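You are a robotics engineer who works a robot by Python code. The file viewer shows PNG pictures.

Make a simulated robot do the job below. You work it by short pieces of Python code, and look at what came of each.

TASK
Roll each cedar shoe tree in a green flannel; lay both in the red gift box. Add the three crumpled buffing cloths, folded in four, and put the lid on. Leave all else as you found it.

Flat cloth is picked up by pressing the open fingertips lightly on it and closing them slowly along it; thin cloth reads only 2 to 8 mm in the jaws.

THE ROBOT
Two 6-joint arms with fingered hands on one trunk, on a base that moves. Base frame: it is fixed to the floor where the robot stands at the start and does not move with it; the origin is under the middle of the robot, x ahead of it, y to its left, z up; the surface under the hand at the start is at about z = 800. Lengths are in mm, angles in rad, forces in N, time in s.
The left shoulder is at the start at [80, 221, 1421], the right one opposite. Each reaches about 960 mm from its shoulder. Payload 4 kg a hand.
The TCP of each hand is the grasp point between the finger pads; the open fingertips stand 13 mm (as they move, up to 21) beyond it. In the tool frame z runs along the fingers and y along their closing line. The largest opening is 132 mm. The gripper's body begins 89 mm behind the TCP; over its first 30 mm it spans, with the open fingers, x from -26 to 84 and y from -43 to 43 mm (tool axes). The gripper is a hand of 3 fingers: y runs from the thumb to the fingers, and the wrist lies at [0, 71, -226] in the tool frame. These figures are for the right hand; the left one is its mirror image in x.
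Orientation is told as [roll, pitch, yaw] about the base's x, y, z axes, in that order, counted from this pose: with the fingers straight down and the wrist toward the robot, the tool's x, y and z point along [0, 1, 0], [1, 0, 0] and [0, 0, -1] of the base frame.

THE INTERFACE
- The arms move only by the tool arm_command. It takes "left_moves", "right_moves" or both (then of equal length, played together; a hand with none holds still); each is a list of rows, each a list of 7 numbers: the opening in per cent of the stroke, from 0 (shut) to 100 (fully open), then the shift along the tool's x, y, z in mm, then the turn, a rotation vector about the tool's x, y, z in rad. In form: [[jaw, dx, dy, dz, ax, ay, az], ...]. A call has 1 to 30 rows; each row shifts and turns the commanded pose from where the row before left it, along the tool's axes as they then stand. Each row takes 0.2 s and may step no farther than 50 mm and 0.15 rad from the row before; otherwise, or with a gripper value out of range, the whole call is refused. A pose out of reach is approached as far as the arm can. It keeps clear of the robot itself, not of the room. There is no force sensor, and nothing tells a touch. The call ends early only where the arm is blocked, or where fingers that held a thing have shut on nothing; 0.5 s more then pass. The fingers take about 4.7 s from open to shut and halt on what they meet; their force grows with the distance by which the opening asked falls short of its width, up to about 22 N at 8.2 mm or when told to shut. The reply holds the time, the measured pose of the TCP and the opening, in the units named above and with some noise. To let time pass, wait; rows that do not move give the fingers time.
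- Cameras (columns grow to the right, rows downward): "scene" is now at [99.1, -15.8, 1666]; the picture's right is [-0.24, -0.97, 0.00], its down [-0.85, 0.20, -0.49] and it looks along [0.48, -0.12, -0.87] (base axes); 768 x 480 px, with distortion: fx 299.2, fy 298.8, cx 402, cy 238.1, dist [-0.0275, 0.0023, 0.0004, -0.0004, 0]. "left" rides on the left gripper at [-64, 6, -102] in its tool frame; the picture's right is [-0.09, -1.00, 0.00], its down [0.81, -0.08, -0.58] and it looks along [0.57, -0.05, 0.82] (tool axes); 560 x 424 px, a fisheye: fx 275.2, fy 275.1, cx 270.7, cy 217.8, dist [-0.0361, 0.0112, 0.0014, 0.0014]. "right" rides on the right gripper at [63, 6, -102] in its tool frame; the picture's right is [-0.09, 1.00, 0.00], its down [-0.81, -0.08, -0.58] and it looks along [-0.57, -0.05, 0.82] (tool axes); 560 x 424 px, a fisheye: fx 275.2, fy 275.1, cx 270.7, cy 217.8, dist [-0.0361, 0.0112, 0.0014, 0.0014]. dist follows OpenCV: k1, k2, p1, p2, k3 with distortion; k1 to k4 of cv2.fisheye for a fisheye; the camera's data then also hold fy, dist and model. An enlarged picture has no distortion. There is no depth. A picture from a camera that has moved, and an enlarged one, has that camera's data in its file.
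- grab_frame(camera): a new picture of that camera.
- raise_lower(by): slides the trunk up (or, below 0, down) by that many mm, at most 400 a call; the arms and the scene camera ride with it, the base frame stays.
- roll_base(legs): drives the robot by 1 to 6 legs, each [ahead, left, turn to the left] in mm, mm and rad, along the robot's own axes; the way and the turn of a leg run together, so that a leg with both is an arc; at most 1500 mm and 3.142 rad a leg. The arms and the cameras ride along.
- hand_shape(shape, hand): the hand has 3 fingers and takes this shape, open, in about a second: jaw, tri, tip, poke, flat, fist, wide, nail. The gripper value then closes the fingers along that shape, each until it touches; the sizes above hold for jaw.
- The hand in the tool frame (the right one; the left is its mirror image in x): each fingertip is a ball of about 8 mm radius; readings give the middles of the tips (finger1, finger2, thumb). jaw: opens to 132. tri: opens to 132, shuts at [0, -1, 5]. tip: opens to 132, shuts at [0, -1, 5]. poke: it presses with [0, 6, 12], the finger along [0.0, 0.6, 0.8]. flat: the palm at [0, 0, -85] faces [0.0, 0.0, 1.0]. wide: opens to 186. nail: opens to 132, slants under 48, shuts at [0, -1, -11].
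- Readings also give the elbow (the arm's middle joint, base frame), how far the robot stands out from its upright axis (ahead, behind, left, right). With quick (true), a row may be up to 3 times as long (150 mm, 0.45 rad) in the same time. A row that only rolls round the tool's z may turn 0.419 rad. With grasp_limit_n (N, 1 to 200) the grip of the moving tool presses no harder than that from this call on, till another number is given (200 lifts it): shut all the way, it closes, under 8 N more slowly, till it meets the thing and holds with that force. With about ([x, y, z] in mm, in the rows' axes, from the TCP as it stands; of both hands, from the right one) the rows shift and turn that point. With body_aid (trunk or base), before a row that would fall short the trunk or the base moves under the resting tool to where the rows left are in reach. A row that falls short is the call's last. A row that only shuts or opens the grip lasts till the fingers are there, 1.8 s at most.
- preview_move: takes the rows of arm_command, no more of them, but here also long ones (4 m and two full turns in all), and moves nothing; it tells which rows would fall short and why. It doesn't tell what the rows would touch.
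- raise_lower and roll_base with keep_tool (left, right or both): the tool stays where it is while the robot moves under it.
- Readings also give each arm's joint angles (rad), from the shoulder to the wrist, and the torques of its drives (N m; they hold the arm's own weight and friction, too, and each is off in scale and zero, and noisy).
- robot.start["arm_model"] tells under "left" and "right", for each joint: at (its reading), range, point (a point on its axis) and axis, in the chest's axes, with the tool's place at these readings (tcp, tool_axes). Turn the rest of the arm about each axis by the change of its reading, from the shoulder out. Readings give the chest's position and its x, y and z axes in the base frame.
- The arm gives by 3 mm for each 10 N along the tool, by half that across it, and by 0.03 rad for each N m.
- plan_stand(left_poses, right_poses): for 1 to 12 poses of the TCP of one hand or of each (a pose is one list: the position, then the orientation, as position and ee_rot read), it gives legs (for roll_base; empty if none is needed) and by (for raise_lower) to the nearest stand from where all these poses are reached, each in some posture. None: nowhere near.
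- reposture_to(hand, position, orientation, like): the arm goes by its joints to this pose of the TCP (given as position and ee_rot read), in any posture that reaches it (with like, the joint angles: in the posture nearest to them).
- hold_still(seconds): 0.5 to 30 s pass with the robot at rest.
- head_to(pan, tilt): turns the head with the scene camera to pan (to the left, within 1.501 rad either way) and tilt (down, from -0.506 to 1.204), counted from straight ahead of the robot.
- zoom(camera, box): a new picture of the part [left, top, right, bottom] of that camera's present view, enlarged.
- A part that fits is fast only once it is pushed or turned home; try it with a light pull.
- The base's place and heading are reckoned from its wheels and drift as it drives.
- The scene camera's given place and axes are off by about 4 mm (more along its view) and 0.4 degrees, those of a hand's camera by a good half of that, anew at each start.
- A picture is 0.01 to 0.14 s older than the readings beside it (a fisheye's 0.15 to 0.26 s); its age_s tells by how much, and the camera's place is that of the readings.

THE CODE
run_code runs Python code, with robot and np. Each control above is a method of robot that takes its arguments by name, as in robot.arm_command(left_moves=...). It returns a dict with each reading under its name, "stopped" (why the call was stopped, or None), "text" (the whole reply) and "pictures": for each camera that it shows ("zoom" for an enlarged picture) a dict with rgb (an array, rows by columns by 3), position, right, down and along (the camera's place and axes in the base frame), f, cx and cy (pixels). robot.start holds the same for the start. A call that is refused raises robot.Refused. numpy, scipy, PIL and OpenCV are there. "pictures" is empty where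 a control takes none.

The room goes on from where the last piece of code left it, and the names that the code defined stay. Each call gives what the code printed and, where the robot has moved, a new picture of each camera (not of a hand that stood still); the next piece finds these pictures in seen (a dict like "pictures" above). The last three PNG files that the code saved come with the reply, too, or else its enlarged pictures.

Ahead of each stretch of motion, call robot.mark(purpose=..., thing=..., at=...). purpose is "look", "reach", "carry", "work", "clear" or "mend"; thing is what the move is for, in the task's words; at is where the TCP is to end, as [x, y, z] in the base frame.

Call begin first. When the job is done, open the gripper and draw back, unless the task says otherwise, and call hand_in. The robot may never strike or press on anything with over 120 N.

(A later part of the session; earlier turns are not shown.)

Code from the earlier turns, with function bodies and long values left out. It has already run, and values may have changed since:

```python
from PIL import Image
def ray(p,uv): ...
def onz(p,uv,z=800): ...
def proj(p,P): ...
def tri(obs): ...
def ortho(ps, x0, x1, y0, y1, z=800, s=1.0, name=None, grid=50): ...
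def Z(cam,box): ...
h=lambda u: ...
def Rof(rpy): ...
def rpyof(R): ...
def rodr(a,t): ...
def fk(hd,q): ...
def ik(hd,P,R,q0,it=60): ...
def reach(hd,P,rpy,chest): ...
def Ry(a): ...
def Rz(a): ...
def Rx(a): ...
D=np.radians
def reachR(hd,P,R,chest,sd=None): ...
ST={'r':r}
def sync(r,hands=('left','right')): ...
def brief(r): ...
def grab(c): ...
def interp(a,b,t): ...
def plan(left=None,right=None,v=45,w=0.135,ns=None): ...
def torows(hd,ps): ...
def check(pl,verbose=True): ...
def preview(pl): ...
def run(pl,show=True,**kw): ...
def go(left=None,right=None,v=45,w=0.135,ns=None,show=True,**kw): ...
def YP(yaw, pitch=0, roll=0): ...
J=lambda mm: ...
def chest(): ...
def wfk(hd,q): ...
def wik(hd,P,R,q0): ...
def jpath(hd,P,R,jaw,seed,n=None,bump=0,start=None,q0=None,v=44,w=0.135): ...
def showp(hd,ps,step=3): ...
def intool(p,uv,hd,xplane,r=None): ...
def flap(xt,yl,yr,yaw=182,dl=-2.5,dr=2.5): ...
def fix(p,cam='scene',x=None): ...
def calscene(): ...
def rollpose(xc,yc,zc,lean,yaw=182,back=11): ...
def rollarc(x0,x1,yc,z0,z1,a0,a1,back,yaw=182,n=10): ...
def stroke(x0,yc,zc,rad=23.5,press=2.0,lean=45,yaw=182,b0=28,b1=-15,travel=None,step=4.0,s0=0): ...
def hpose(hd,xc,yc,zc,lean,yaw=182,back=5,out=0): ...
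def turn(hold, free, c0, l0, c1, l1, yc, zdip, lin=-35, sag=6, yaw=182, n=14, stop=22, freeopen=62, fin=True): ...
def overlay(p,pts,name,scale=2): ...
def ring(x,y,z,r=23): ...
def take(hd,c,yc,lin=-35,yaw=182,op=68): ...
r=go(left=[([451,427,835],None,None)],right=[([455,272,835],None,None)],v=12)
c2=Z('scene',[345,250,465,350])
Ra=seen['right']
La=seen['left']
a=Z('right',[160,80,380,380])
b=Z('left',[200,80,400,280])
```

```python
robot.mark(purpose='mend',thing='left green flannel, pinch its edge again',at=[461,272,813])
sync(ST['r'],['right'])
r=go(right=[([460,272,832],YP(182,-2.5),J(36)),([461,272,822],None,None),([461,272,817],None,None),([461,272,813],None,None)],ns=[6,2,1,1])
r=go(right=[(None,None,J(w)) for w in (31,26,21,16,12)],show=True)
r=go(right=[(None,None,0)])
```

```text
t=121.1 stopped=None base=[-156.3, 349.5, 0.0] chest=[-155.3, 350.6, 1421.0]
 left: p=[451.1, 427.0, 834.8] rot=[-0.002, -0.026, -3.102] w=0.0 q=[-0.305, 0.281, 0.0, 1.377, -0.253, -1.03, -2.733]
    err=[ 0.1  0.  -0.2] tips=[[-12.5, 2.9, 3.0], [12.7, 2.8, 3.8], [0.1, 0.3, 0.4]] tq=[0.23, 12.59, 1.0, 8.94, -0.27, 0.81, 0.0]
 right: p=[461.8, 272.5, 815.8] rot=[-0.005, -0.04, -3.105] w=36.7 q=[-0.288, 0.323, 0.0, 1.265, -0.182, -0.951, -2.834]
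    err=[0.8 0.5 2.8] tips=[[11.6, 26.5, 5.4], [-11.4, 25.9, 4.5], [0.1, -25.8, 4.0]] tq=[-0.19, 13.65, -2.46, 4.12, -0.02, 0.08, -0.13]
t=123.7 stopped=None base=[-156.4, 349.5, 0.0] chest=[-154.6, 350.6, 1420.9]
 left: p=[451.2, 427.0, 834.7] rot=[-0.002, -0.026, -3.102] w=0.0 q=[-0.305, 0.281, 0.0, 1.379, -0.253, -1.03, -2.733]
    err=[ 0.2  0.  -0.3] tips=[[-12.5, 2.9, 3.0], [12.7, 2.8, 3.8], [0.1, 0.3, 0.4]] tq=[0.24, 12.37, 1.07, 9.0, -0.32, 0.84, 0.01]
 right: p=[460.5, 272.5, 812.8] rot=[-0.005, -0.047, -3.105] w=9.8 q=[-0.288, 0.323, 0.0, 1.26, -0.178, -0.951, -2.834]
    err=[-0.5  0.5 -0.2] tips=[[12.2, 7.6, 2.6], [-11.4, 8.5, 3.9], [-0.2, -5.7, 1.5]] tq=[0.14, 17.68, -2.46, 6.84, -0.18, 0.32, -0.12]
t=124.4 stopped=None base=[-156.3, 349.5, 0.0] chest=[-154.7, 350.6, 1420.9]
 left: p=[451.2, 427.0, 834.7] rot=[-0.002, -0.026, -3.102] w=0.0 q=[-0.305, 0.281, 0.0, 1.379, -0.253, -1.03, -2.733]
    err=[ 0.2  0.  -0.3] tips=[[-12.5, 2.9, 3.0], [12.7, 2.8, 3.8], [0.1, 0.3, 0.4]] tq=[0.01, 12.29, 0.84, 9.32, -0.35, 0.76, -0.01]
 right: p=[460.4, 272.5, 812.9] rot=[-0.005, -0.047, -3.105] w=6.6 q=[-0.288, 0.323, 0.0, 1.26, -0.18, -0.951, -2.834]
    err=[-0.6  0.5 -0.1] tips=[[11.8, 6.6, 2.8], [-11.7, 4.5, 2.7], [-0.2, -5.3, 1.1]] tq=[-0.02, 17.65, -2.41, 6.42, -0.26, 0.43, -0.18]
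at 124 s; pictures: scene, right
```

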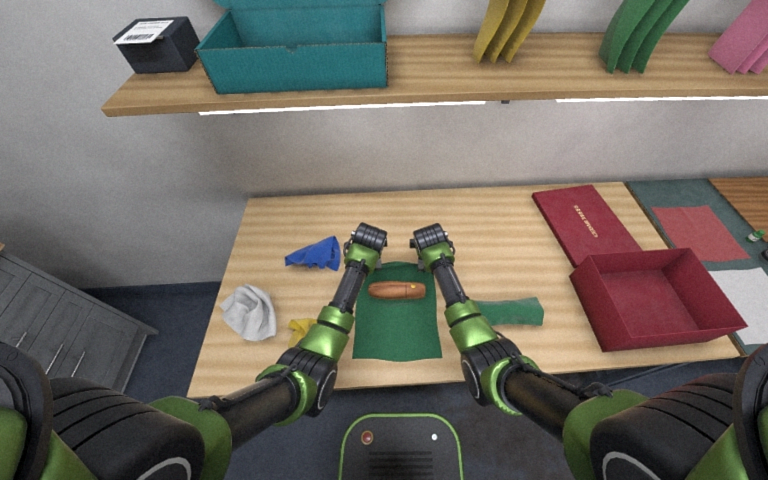

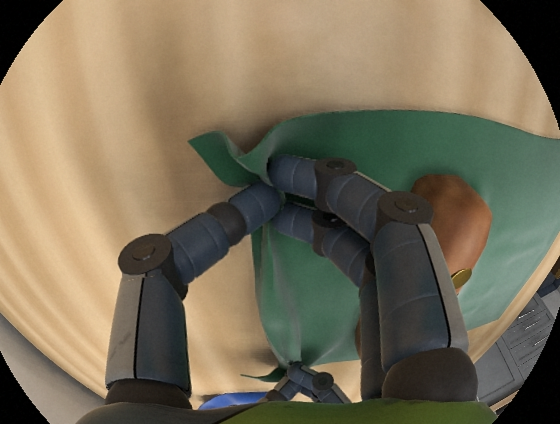

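```python
c2=Z('scene',[345,250,465,350]);ortho([fix(c2)],280,480,180,540,z=823,s=2.5,name='o1.png');
xt=364
pts=[(88,838,0),(68,862,6),(45,876,13),(20,882,21),(-4,877,30),(-22,864,39),(-35,848,47)]
l=[([xt+a-(2 if i else 1),427,z],YP(182,p),None) for i,(a,z,p) in enumerate(pts)];rr=[([xt+a+2,272,z],YP(182,p),None) for a,z,p in pts]
robot.mark(purpose='work',thing='left green flannel, lay its end over the shoe tree',at=[329,350,848])
r=go(l,rr,v=16)
c2=Z('scene',[345,260,465,360]);Image.fromarray(c2['rgb']).save('b.png')
```

```text
t=127.8 stopped=None base=[-156.3, 349.5, 0.0] chest=[-157.3, 350.5, 1420.9]
 left: p=[326.9, 426.8, 847.4] rot=[0.004, 0.82, -3.098] w=0.0 q=[-0.672, -0.325, 0.0, 1.702, -1.714, -0.724, -1.333]
    err=[-0.1 -0.2 -0.6] tips=[[-12.1, 4.2, 3.6], [12.3, 3.9, 4.4], [0.2, -3.8, 1.6]] tq=[0.22, 2.21, 1.02, 8.82, -0.76, 0.26, 0.01]
 right: p=[330.4, 272.0, 848.3] rot=[-0.005, 0.815, -3.108] w=6.2 q=[-0.604, -0.344, 0.0, 1.719, -1.772, -0.574, -1.293]
    err=[-0.6  0.   0.3] tips=[[11.8, 6.6, 2.8], [-11.7, 4.5, 2.7], [-0.2, -5.3, 1.1]] tq=[0.05, 4.8, -2.33, 6.4, -0.53, -0.16, -0.08]
at 128 s; pictures: scene, right, left, o1.png, b.png
```

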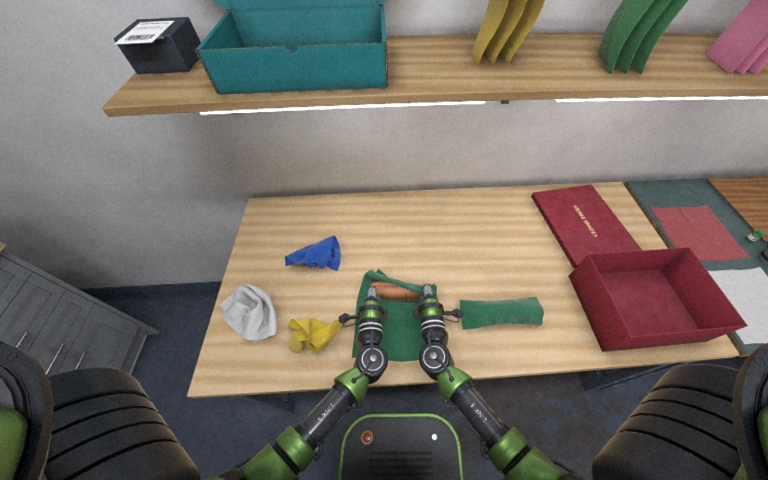

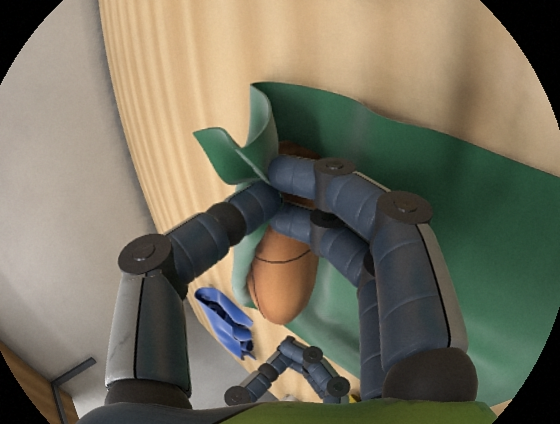

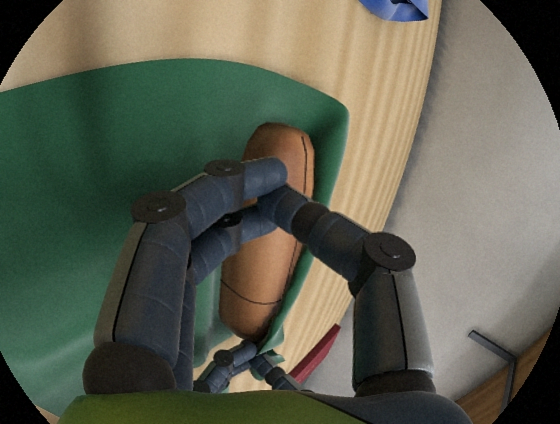

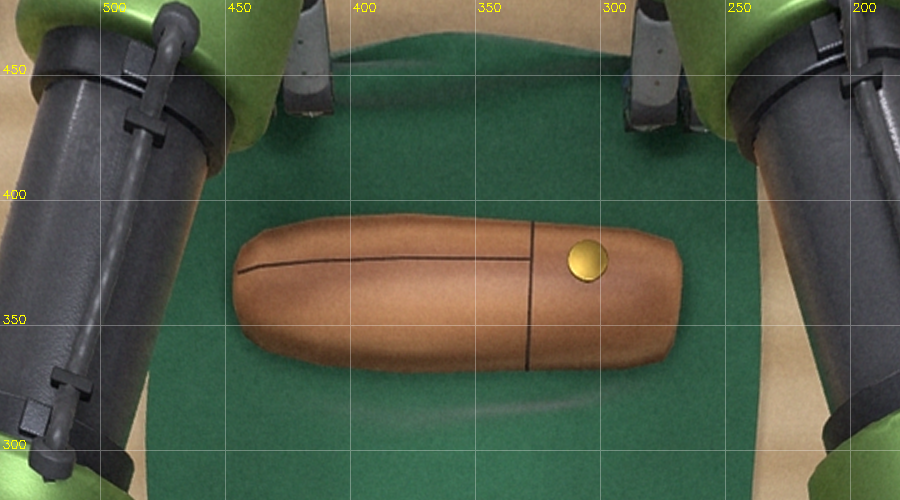

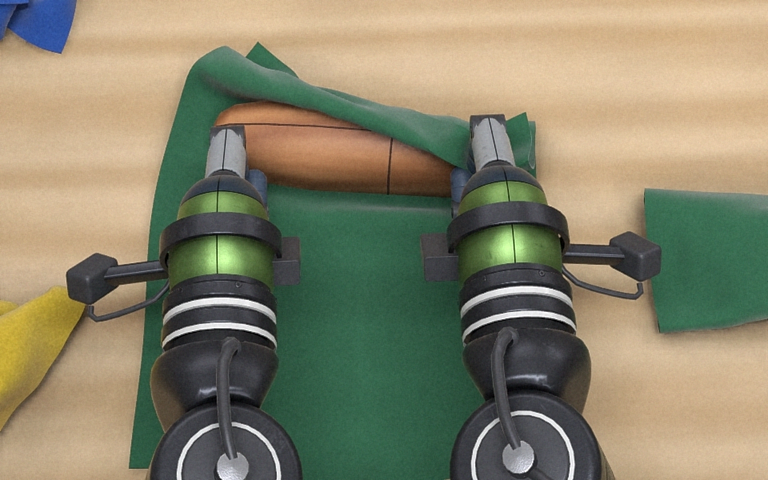

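```python
robot.mark(purpose='mend',thing='left green flannel, lay the flap back',at=[464,272,820])
rr=[([xt+a+2,272,z],YP(182,p),None) for a,z,p in pts[::-1][1:]]+[([464,272,820],YP(182,-2),None)]
l=[([xt+a-2,429,z+d],YP(182,p),J(36)) for (a,z,p),d in zip(pts[::-1][1:],(10,12,12,15,20,35))]+[([455,429,865],YP(182,-2.5),J(36))]
r=go(l,rr,v=20)
La=grab('left');ortho([La],300,560,180,540,z=802,s=2.5,name='o1.png');
```

```text
t=131.3 stopped=None base=[-156.3, 349.5, 0.0] chest=[-154.5, 350.6, 1420.9]
 left: p=[455.5, 429.4, 865.3] rot=[0.0, -0.04, -3.109] w=36.7 q=[-0.295, 0.298, 0.0, 1.445, -0.225, -1.119, -2.777]
    err=[0.5 0.4 0.3] tips=[[-12.1, 25.5, 4.9], [11.6, 26.2, 5.2], [-0.1, -27.3, 4.1]] tq=[0.11, 12.08, 0.99, 9.58, -0.31, 0.86, 0.03]
 right: p=[463.7, 272.0, 820.4] rot=[-0.005, -0.031, -3.108] w=6.2 q=[-0.288, 0.319, 0.0, 1.285, -0.185, -0.956, -2.833]
    err=[-0.3  0.   0.4] tips=[[11.8, 6.6, 2.8], [-11.7, 4.5, 2.7], [-0.2, -5.3, 1.1]] tq=[0.19, 17.39, -2.17, 7.32, -0.29, 0.64, -0.15]
at 131 s; pictures: scene, right, left, o1.png
```

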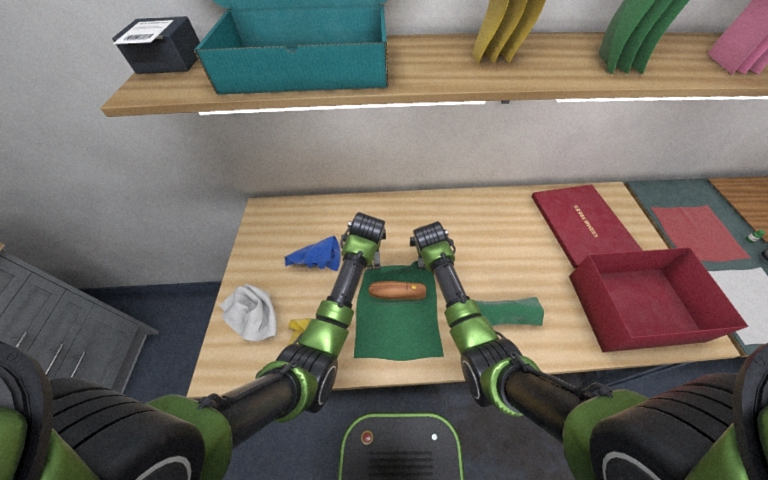

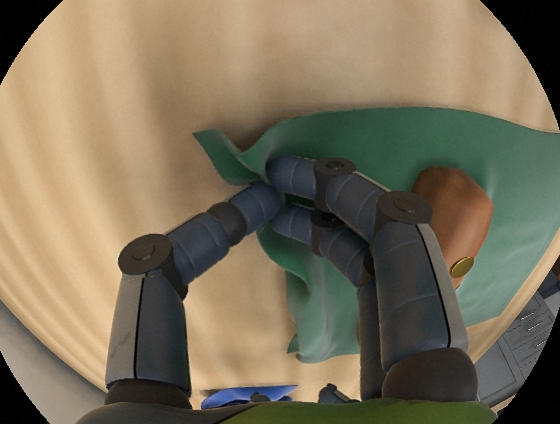

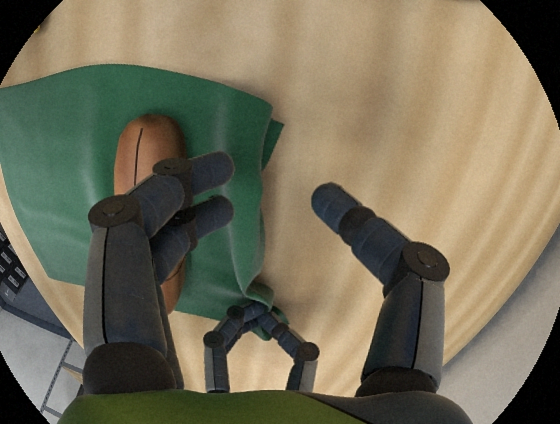

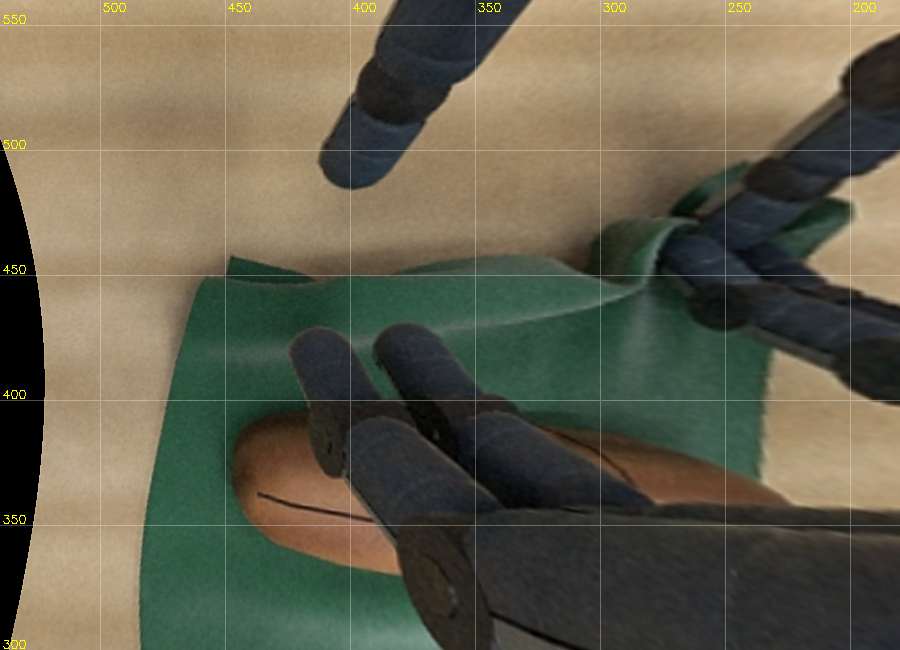

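```python
a=Z('left',[200,70,340,330]);b=Z('right',[240,220,380,380]);c2=Z('scene',[350,245,420,300])
Image.fromarray(np.hstack([a['rgb'],b['rgb']])).save('a.png');Image.fromarray(c2['rgb']).save('b.png')
Ra=seen['right'];La=seen['left']
print('corner',tri([(La,(283,124)),(Ra,(287,353))]),'fold',tri([(La,(272,106)),(Ra,(299,361))]))
```

```text
corner (array([457.22, 448.12, 803.9 ]), [0.0, 0.0]) fold (array([447.6 , 459.42, 808.61]), [1.6, 1.6])
at 131 s; pictures: a.png, b.png
```

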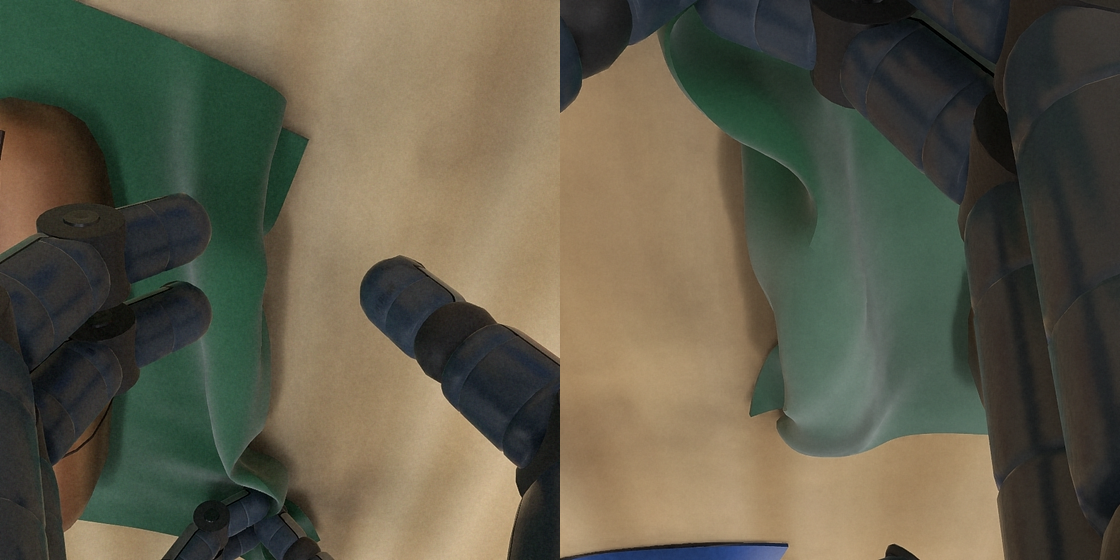

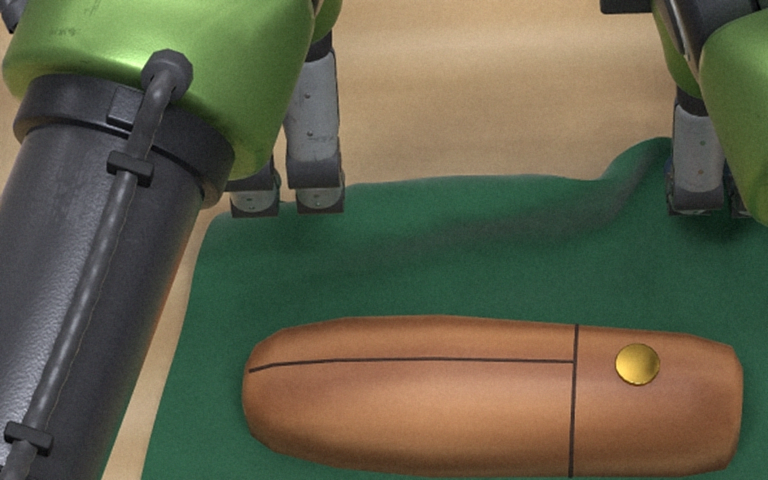

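```python
robot.mark(purpose='mend',thing='left green flannel, pinch its edge again',at=[442,420,815])
sync(ST['r'],['left'])
r=go(left=[([444,422,835],YP(182,-1),J(30)),([443,421,822],None,None),([443,421,815],None,None)],v=[15,10,5],show=False)
r=go(left=[(None,None,J(w)) for w in (24,18,12)],show=False)
r=go(left=[(None,None,0)])
```

```text
t=135.4 stopped=None base=[-156.3, 349.5, 0.0] chest=[-154.7, 350.5, 1420.9]
 left: p=[442.5, 420.8, 814.9] rot=[0.002, -0.021, -3.107] w=7.0 q=[-0.321, 0.26, 0.0, 1.347, -0.269, -0.977, -2.704]
    err=[-0.5 -0.2 -0.1] tips=[[-12.1, 6.8, 2.6], [12.6, 6.9, 2.9], [0.2, -6.5, 0.9]] tq=[0.13, 11.92, 1.01, 9.0, -0.36, 0.85, 0.0]
 right: p=[463.5, 272.0, 819.7] rot=[-0.005, -0.031, -3.108] w=6.2 q=[-0.288, 0.318, 0.0, 1.283, -0.185, -0.955, -2.833]
    err=[-0.5  0.  -0.3] tips=[[11.8, 6.6, 2.8], [-11.7, 4.5, 2.7], [-0.2, -5.3, 1.1]] tq=[-0.44, 17.75, -2.29, 6.85, -0.18, 0.52, -0.14]
at 135 s; pictures: scene, left
```

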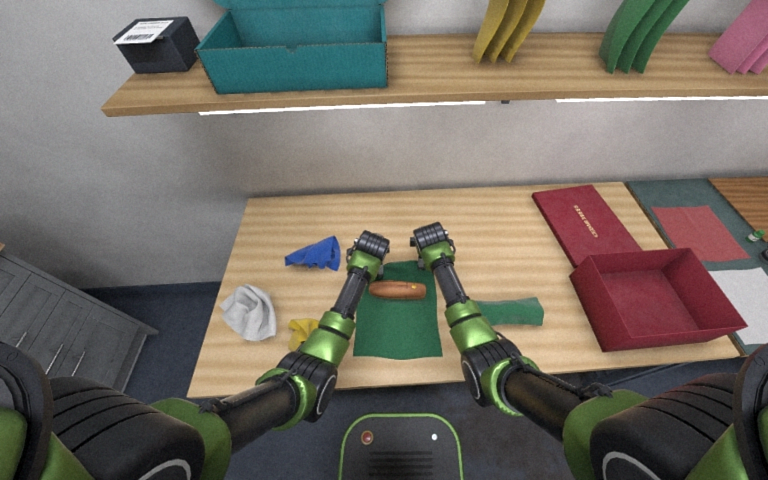

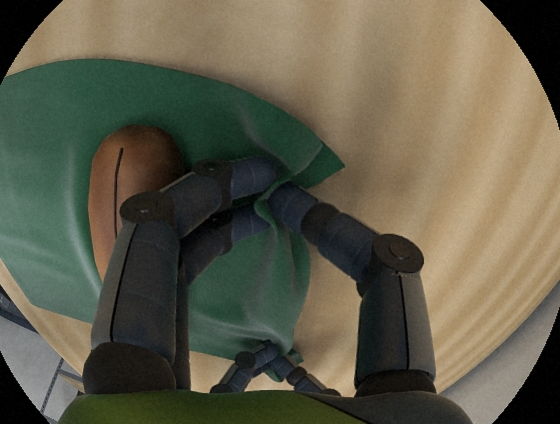

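```python
xt=365
ptsL=[(72,832,0),(57,850,6),(38,865,13),(16,873,21),(-4,870,30),(-20,860,39),(-33,848,47)]
l=[([xt+a,422,z],YP(182,p),None) for a,z,p in ptsL];rr=[([xt+a+1,272,z],YP(182,p),None) for a,z,p in pts]
robot.mark(purpose='work',thing='left green flannel, lay its end over the shoe tree',at=[331,347,848])
r=go(l,rr,v=16)
c2=Z('scene',[345,260,465,360]);Image.fromarray(c2['rgb']).save('b.png')
```

```text
t=138.9 stopped=None base=[-156.3, 349.5, 0.0] chest=[-157.1, 350.5, 1420.9]
 left: p=[332.0, 421.2, 848.3] rot=[0.0, 0.815, -3.098] w=5.5 q=[-0.677, -0.305, 0.0, 1.693, -1.695, -0.728, -1.356]
    err=[ 0.  -0.8  0.3] tips=[[-12.1, 6.8, 2.6], [11.5, 6.5, 3.5], [0.2, -6.5, 0.9]] tq=[0.25, 2.6, 0.83, 9.13, -0.66, 0.32, -0.05]
 right: p=[330.2, 272.2, 848.2] rot=[-0.009, 0.819, -3.112] w=6.2 q=[-0.606, -0.344, 0.0, 1.719, -1.777, -0.578, -1.286]
    err=[-0.8  0.2  0.2] tips=[[11.8, 6.6, 2.8], [-11.7, 4.5, 2.7], [-0.2, -5.3, 1.1]] tq=[0.19, 4.23, -1.78, 6.5, -0.61, -0.23, -0.18]
at 139 s; pictures: scene, right, left, b.png
```

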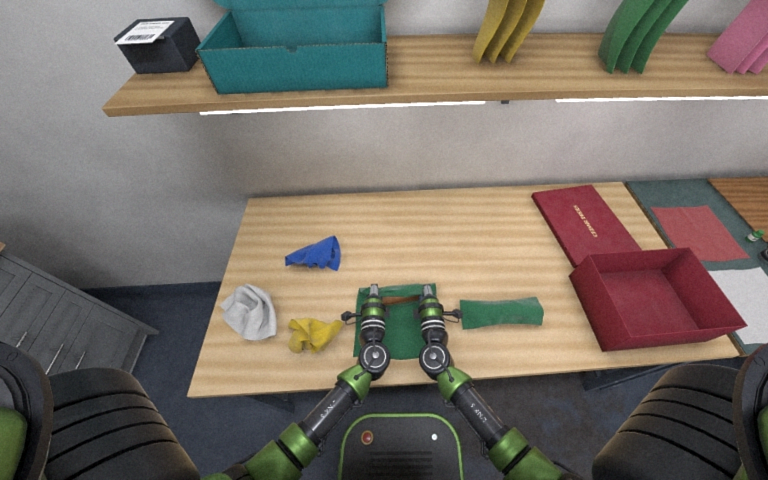

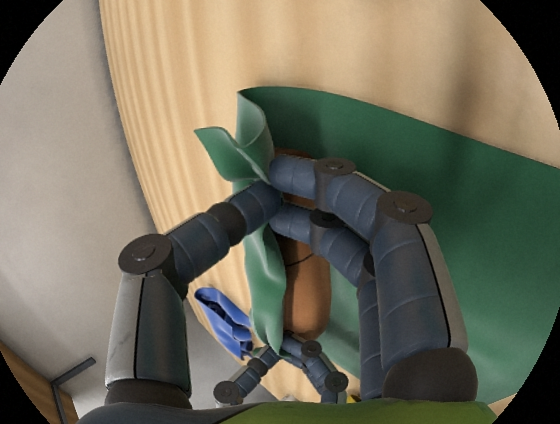

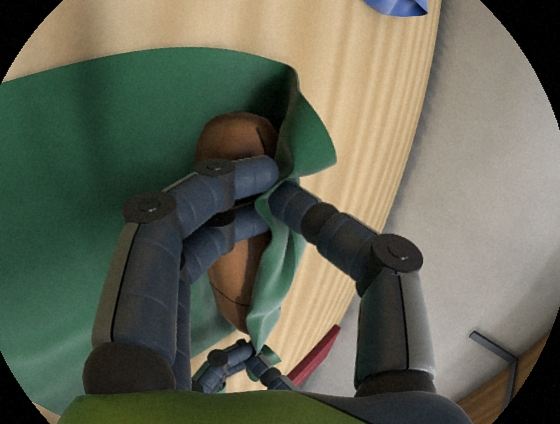

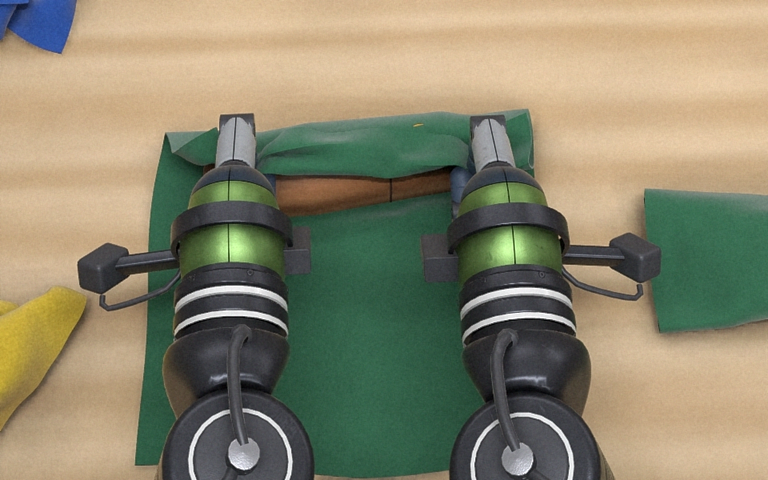

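```python
r=go(left=[([320,422,841],YP(182,50),None)],right=[([319,272,836],YP(182,50),None)],v=6,show=False)
robot.mark(purpose='clear',thing='left green flannel',at=[285,347,865])
r=go(left=[([319,422,842],None,J(22)),(None,None,J(22)),([305,422,843],None,J(26)),([282,422,865],None,J(30))],right=[([318,272,837],None,J(22)),(None,None,J(22)),([304,272,839],None,J(26)),([282,272,865],None,J(30))],ns=[2,2,2,2])
c2=Z('scene',[345,260,465,360]);Image.fromarray(c2['rgb']).save('b.png')
```

```text
t=146.0 stopped=None base=[-156.4, 349.5, 0.0] chest=[-158.0, 350.5, 1420.9]
 left: p=[281.2, 420.5, 865.5] rot=[0.009, 0.871, -3.096] w=28.5 q=[-0.841, -0.414, 0.0, 1.784, -1.731, -0.899, -1.309]
    err=[-0.8 -1.5  0.5] tips=[[-12.3, 23.2, 4.9], [12.3, 22.5, 6.0], [0.4, -23.7, 4.5]] tq=[-0.2, 0.54, 0.89, 9.27, -0.87, 0.13, -0.05]
 right: p=[281.0, 271.5, 864.8] rot=[-0.005, 0.871, -3.11] w=28.9 q=[-0.759, -0.454, 0.0, 1.806, -1.81, -0.747, -1.244]
    err=[-1.  -0.5 -0.2] tips=[[11.7, 23.0, 5.0], [-11.9, 22.6, 5.5], [-0.7, -24.3, 3.1]] tq=[-0.29, 1.36, -2.25, 7.44, -0.65, -0.38, -0.12]
at 146 s; pictures: scene, right, left, b.png
```

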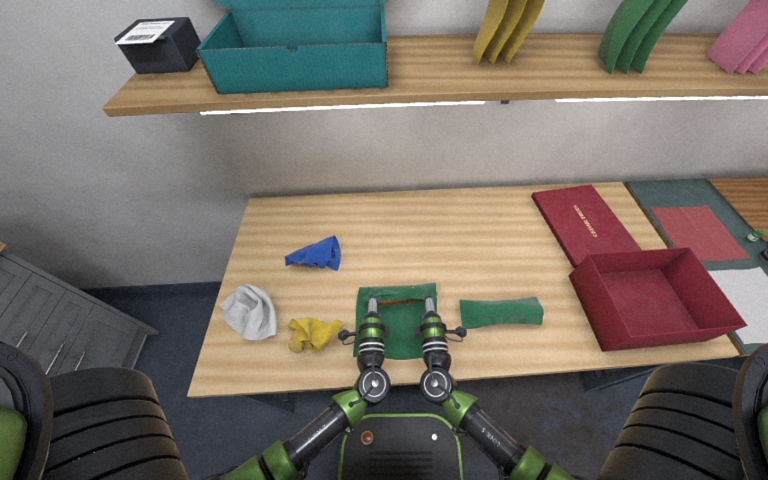

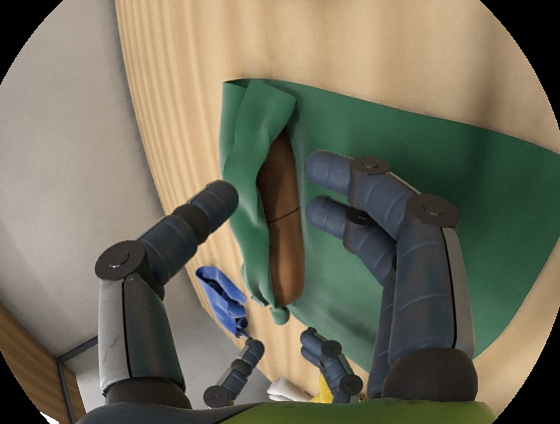

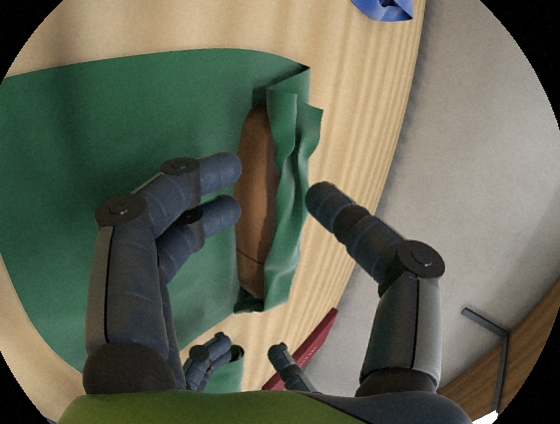

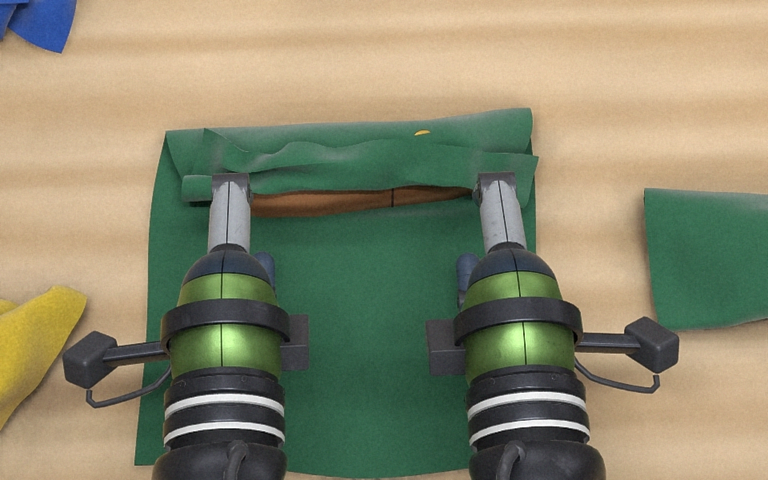

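```python
La=seen['left'];Ra=seen['right'];cf=fix(c2)
print('hem L corner',tri([(La,(322,109)),(cf,(204,128))]))
print('hem R corner',tri([(Ra,(250,80)),(cf,(539,157))]))
print('fold L',tri([(La,(267,90)),(cf,(183,200))]))
print('ring',tri([(La,(250,258)),(Ra,(284,216))]))
print('knob',onz(cf,(422,133),847))
a=Z('left',[215,50,345,330]);b=Z('right',[200,60,330,340])
Image.fromarray(np.hstack([a['rgb'],b['rgb']])).save('a.png')
c3=Z('scene',[350,270,445,320]);Image.fromarray(c3['rgb']).save('b.png')
ortho([fix(c3)],280,430,180,540,z=840,s=2.5,name='o1.png');
```

```text
hem L corner (array([368.05, 449.25, 834.01]), [0.7, 0.7])
hem R corner (array([353.13, 229.48, 816.58]), [0.0, 0.0])
fold L (array([324.09, 460.88, 819.52]), [0.1, 0.1])
ring (array([326.59, 327.43, 818.18]), [0.7, 0.7])
knob [356.22 307.26 847.  ]
at 146 s; pictures: a.png, b.png, o1.png
```

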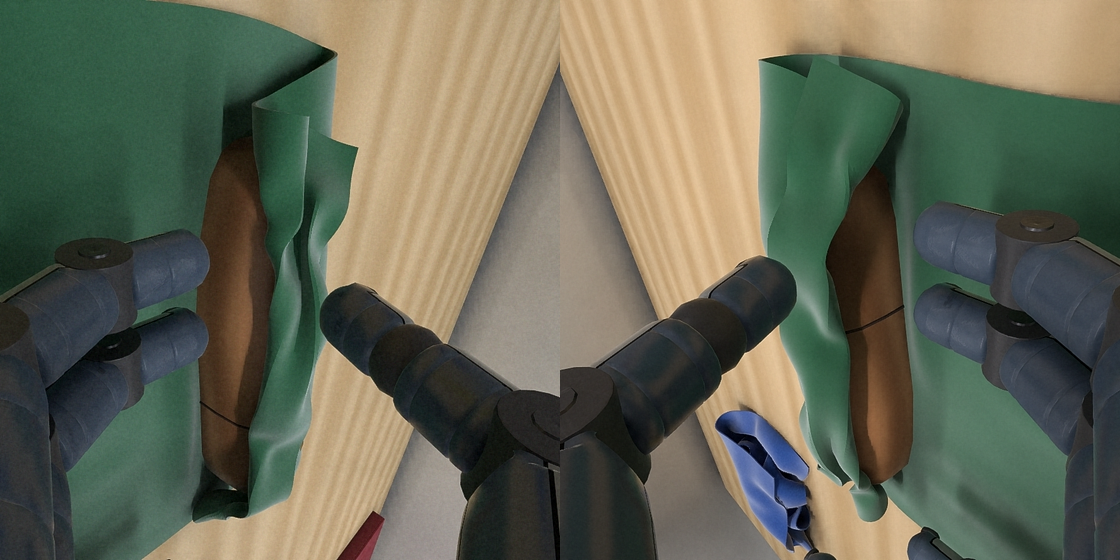

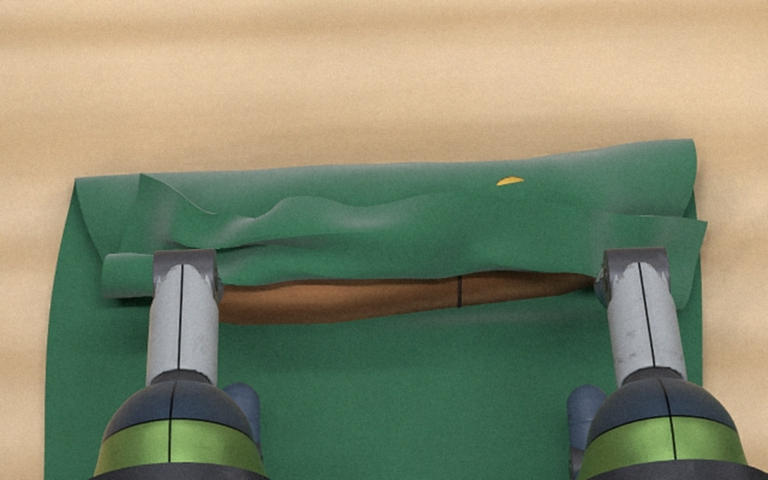

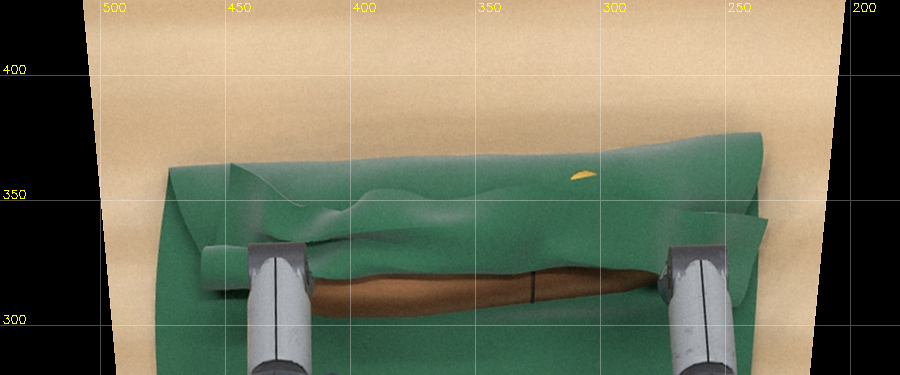

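```python
sync(ST['r'])
def brush(xa,y,ztop,roll):
    R=YP(184,25,roll);tip=R@np.array([0,23,5.]);rad=23+8.5;zc=ztop-23
    P=[np.array([xa-35,y,ztop+32]),np.array([xa+20,y,ztop+24])]
    P+=[np.array([xa+rad*np.sin(D(a)),y,zc+rad*np.cos(D(a))]) for a in (32,16,0,-16,-32,-48)]
    P+=[np.array([xa-40,y,zc+15]),np.array([xa-58,y,zc+13]),np.array([xa-66,y,zc+40])]
    return [(p-tip,R,None) for p in P]
l=brush(343,410,842,4);rr=brush(353,286,847,-4)
pl=plan(l,rr,v=[30,30,10]+[10]*6+[12,20]);print(check(pl));preview(pl)
robot.mark(purpose='mend',thing='left green flannel, brush its hem forward',at=[290,348,870])
r=run(pl)
c3=Z('scene',[350,270,445,330]);Image.fromarray(c3['rgb']).save('b.png')
```

```text
left 20 rows; least margin 0.59 (19, 3) max dq 0.27 end q [-0.62 -0.31  0.    1.98 -0.83 -0.81 -2.12] highest joint near shelf 0
right 20 rows; least margin 0.38 (5, 6) max dq 0.38 end q [-0.52 -0.31  0.    1.99 -0.59 -0.66 -2.41] highest joint near shelf 0
True
every row is in reach
left fingertips at the last pose, as now bent (base frame): [[276.0, 423.0, 858.0], [279.0, 399.0, 859.0], [319.0, 413.0, 880.0]]
right fingertips at the last pose, as now bent (base frame): [[289.0, 274.0, 864.0], [286.0, 298.0, 865.0], [329.0, 289.0, 885.0]]
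t=150.5 stopped=None base=[-156.3, 349.5, 0.0] chest=[-157.4, 350.6, 1420.9]
 left: p=[295.6, 412.3, 873.2] rot=[0.061, 0.438, -3.079] w=28.5 q=[-0.628, -0.318, 0.0, 1.983, -0.843, -0.819, -2.122]
    err=[-0.07  0.65 -0.04] tips=[[-12.3, 23.2, 4.9], [12.3, 22.5, 6.0], [0.4, -23.7, 4.5]] tq=[0.47, 2.66, 1.03, 9.75, -0.55, 0.74, -0.03]
 right: p=[305.9, 286.7, 878.0] rot=[-0.066, 0.438, -3.07] w=29.2 q=[-0.527, -0.323, 0.0, 2.0, -0.606, -0.661, -2.402]
    err=[ 0.18 -0.26 -0.24] tips=[[11.7, 23.0, 5.0], [-11.9, 22.6, 5.5], [-0.7, -24.3, 3.1]] tq=[-0.61, 4.8, -2.13, 7.65, -0.28, 0.6, -0.19]
at 151 s; pictures: scene, right, left, b.png
```

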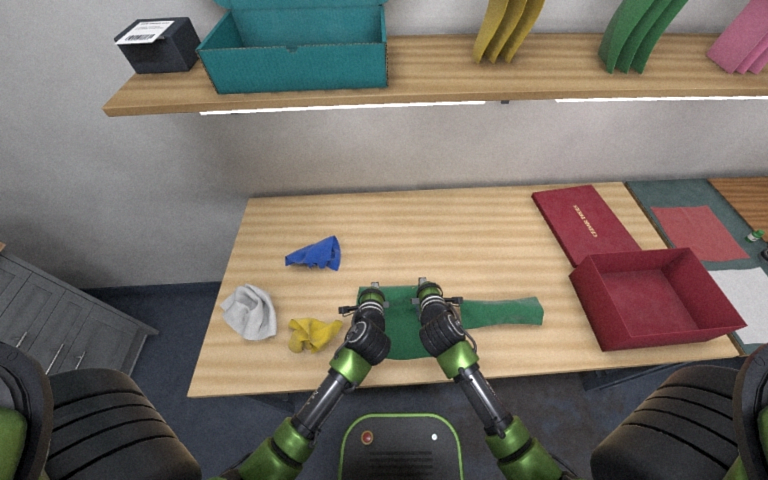

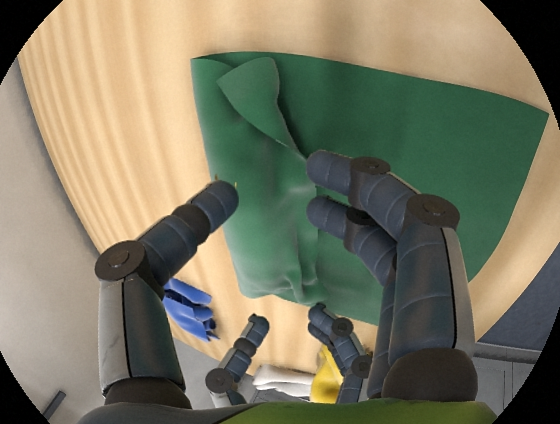

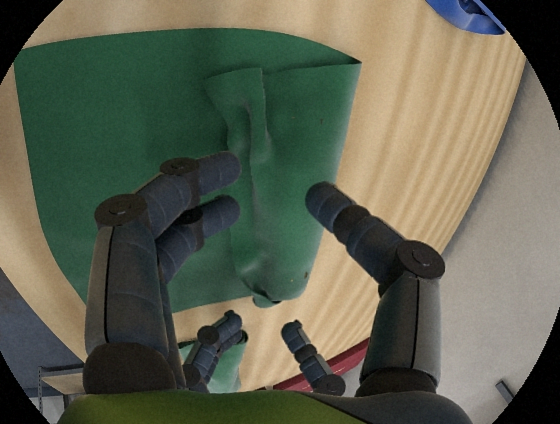

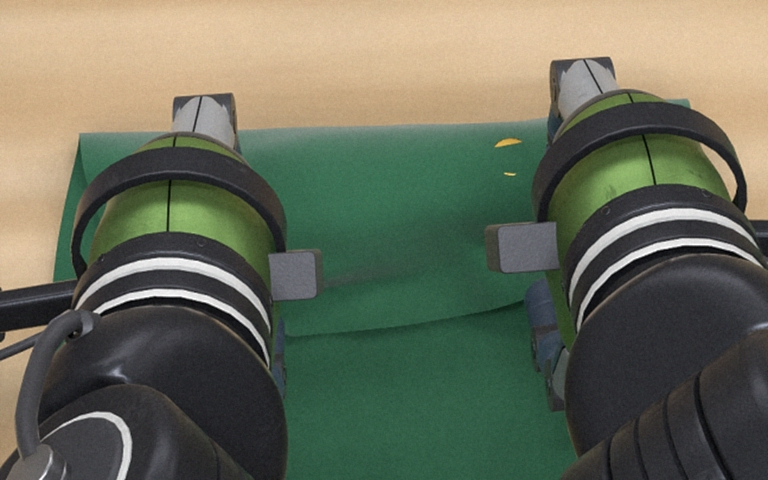

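```python
kn=onz(fix(c3),(509,158),847);print('knob',kn,'toe',tri([(seen['left'],(321,121)),(seen['right'],(250,290))]))
print('near corners',onz(seen['left'],(15,50),801),onz(seen['right'],(548,114),801))
YC=kn[1]+49.5;XC=kn[0]-1.0
sync(ST['r'])
P0,Ra0=hpose('right',XC,YC,822.5,-11,yaw=183,back=4.5)
robot.mark(purpose='reach',thing='left shoe tree in its flannel',at=list(P0))
r=go(right=[([325,305,892],YP(183,8,-9),J(60)),(P0-55*Ra0[:,2],Ra0,J(72)),(P0-25*Ra0[:,2],Ra0,J(72)),(P0,Ra0,J(70))],
     left=[([320,440,895],YP(186,12,8),J(50)),([350,455,905],YP(187,-5,10),J(60)),([365,455,905],YP(187,-12,10),J(64)),([375,450,905],YP(187,-16,10),J(66))],v=[25,25,20,12],show=False)
Rd=grab('right');Image.fromarray(Rd['rgb']).save('a.png')
r=go(right=[(None,None,J(25))],grasp_limit_n=22)
```

```text
knob [350.05 306.89 847.  ] toe (array([347.35, 436.45, 833.52]), [4.3, 4.3])
near corners [167.82 483.21 801.  ] [161.73 229.09 801.  ]
t=155.0 stopped=None base=[-156.3, 349.5, 0.0] chest=[-155.3, 350.7, 1420.9]
 left: p=[375.0, 450.0, 904.7] rot=[0.182, -0.279, -3.016] w=65.1 q=[-0.18, 0.197, 0.0, 1.714, 0.007, -1.459, -2.744]
    err=[ 0.   0.  -0.3] tips=[[-12.6, 39.8, 4.4], [12.2, 40.0, 6.1], [-0.5, -42.3, 4.4]] tq=[0.05, 10.59, 0.96, 9.09, -0.01, 0.63, 0.06]
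 right: p=[352.5, 323.1, 828.2] rot=[-0.23, -0.19, -3.089] w=46.0 q=[-0.339, 0.124, 0.0, 1.573, 0.033, -1.147, -2.761]
    err=[0.84 0.63 1.4 ] tips=[[12.4, 32.5, 6.0], [-11.8, 33.1, 6.1], [0.8, -30.5, 3.1]] tq=[0.43, 12.68, -1.78, 5.81, 0.1, 0.01, -0.26]
at 155 s; pictures: scene, right, left, a.png
```

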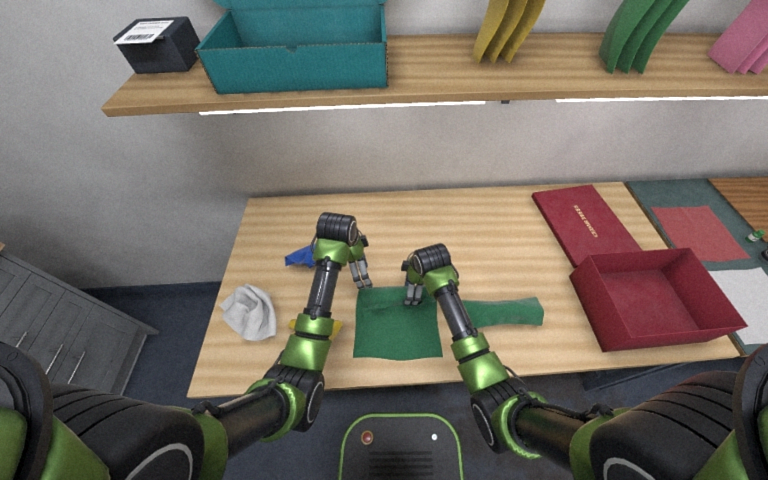

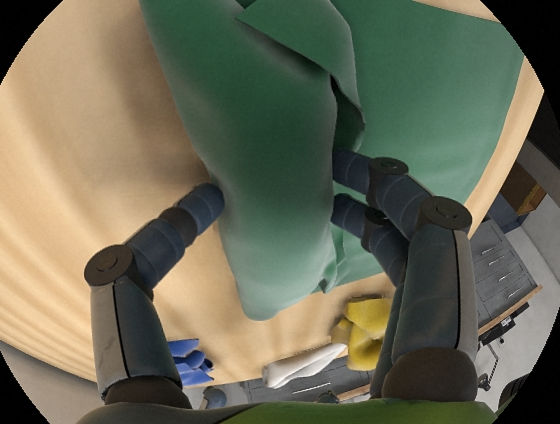

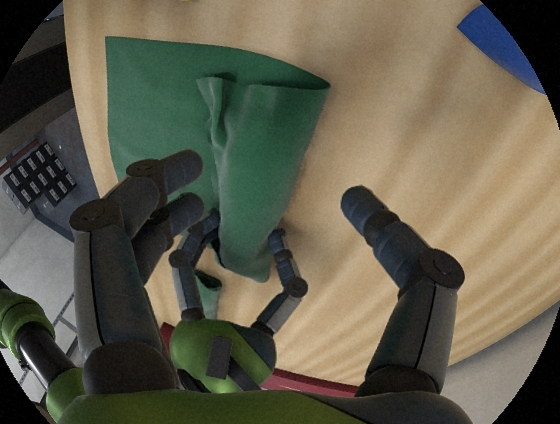

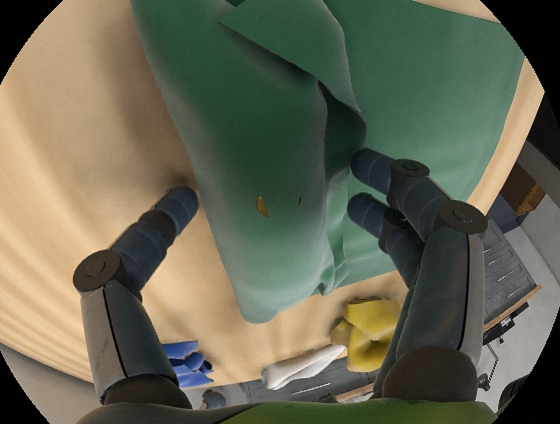

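```python
YW=181.5
robot.mark(purpose='work',thing='roll the left shoe tree in its flannel',at=[358,323,843])
H=[(*hpose('right',x,YC,z,l,yaw=YW,back=4.5),None) for x,z,l in [(354,838,-6),(366,850,10),(378,852,27),(371,844,40),(360,840,48)]]
Pl,Rl=hpose('left',365,YC,835,-35,yaw=YW,back=28)
F=[([382,445,905],YP(186,-20,11),None),([390,438,903],YP(185,-25,12),J(72)),([398,428,898],YP(183,-30,13),None),(Pl-25*Rl[:,2]+[0,10,0],Rl,None),(Pl,Rl,J(74))]
pl=plan(left=F,right=H,v=[12,15,15,10,9]);assert check(pl);r=run(pl)
c2=Z('scene',[345,260,465,360]);Image.fromarray(c2['rgb']).save('b.png')
overlay(grab('left'),np.vstack([ring(361,YC-33,840),ring(365,YC+33,835),ring(369,YC+75,831,17)]),'c.png')
```

```text
left 15 rows; least margin 0.22 (10, 6) max dq 0.06 end q [-0.23  0.44  0.    1.18  0.14 -1.48 -2.75] highest joint near shelf 1107
right 15 rows; least margin 0.26 (0, 6) max dq 0.42 end q [-0.54 -0.26  0.    1.61 -2.07 -0.39 -0.87] highest joint near shelf 0
STOPPED stopped in row 8 (right hand): the held thing left the tool; the commanded pose is now the measured one
time_s: 157.1
left_position: [398.1, 428.5, 898.4]
left_ee_rot: [0.225, -0.518, -3.081]
left_width: 72.2
left_shape: jaw
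left_fingertips: [[-12.0, 43.4, 5.2], [12.1, 42.4, 5.7], [0.1, -44.8, 4.2]]
left_joint angles: [-0.168, 0.407, 0.0, 1.374, 0.124, -1.553, -2.768]
left_joint torques: [-0.1, 13.37, 0.96, 8.4, 0.08, 0.55, 0.1]
left_elbow: [103.0, 540.0, 1092.0]
right_position: [375.7, 322.1, 857.7]
right_ee_rot: [-0.229, 0.449, -3.119]
right_width: 25.0
right_shape: jaw
right_fingertips: [[12.4, 21.7, 5.1], [-11.8, 19.6, 5.2], [-0.2, -21.2, 3.5]]
right_joint angles: [-0.442, -0.148, 0.0, 1.775
t=157.1 stopped=stopped in row 8 (right hand): the held thing left the tool; the commanded pose is now the measured one base=[-156.3, 349.5, 0.0] chest=[-155.8, 350.5, 1420.9]
 left: p=[398.1, 428.5, 898.4] rot=[0.225, -0.518, -3.081] w=72.2 q=[-0.168, 0.407, 0.0, 1.374, 0.124, -1.553, -2.768]
    err=[18.49 32.41 41.05] tips=[[-12.0, 43.4, 5.2], [12.1, 42.4, 5.7], [0.1, -44.8, 4.2]] tq=[-0.1, 13.37, 0.96, 8.4, 0.08, 0.55, 0.1]
 right: p=[375.7, 322.1, 857.7] rot=[-0.229, 0.449, -3.119] w=25.0 q=[-0.442, -0.148, 0.0, 1.775, -0.435, -0.51, -2.443]
    err=[18.07 -0.21 14.77] tips=[[12.4, 21.7, 5.1], [-11.8, 19.6, 5.2], [-0.2, -21.2, 3.5]] tq=[-0.17, 7.81, -2.48, 6.3, -0.29, 0.51, -0.24]
Traceback (most recent call last):
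  File "code67", line 7, in <module>
    pl=plan(left=F,right=H,v=[12,15,15,10,9]);assert check(pl);r=run(pl)
                                                                 ~~~^^^^
  File "code11", line 62, in run
    print('STOPPED',r['stopped']);print(r['text'][:600]);brief(r);sync(r,list(pl));raise RuntimeError('stopped')
                                                                                   ^^^^^^^^^^^^^^^^^^^^^^^^^^^^^
RuntimeError: stopped
at 157 s; pictures: scene, right, left
```

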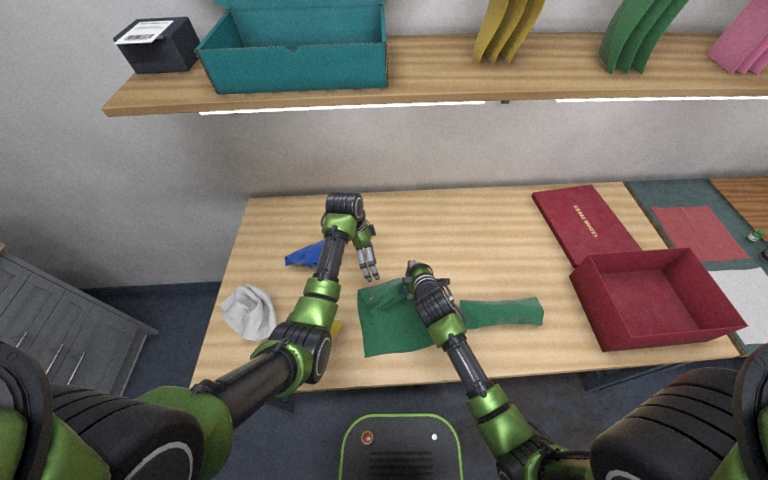

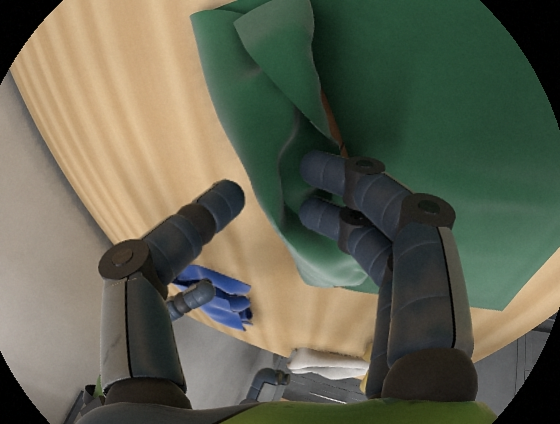

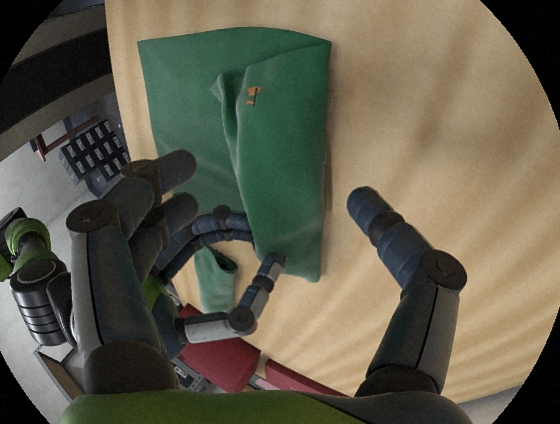

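```python
La=seen['left'];Ra=seen['right']
c2=Z('scene',[345,260,465,360])
ortho([fix(c2)],130,460,180,540,z=815,s=2.5,name='o1.png');
a=Z('left',[190,20,370,300]);b=Z('right',[170,0,400,300])
Image.fromarray(np.hstack([a['rgb'],b['rgb']])).save('a.png');Image.fromarray(c2['rgb']).save('b.png')
```

```text
at 158 s; pictures: o1.png, a.png, b.png
```

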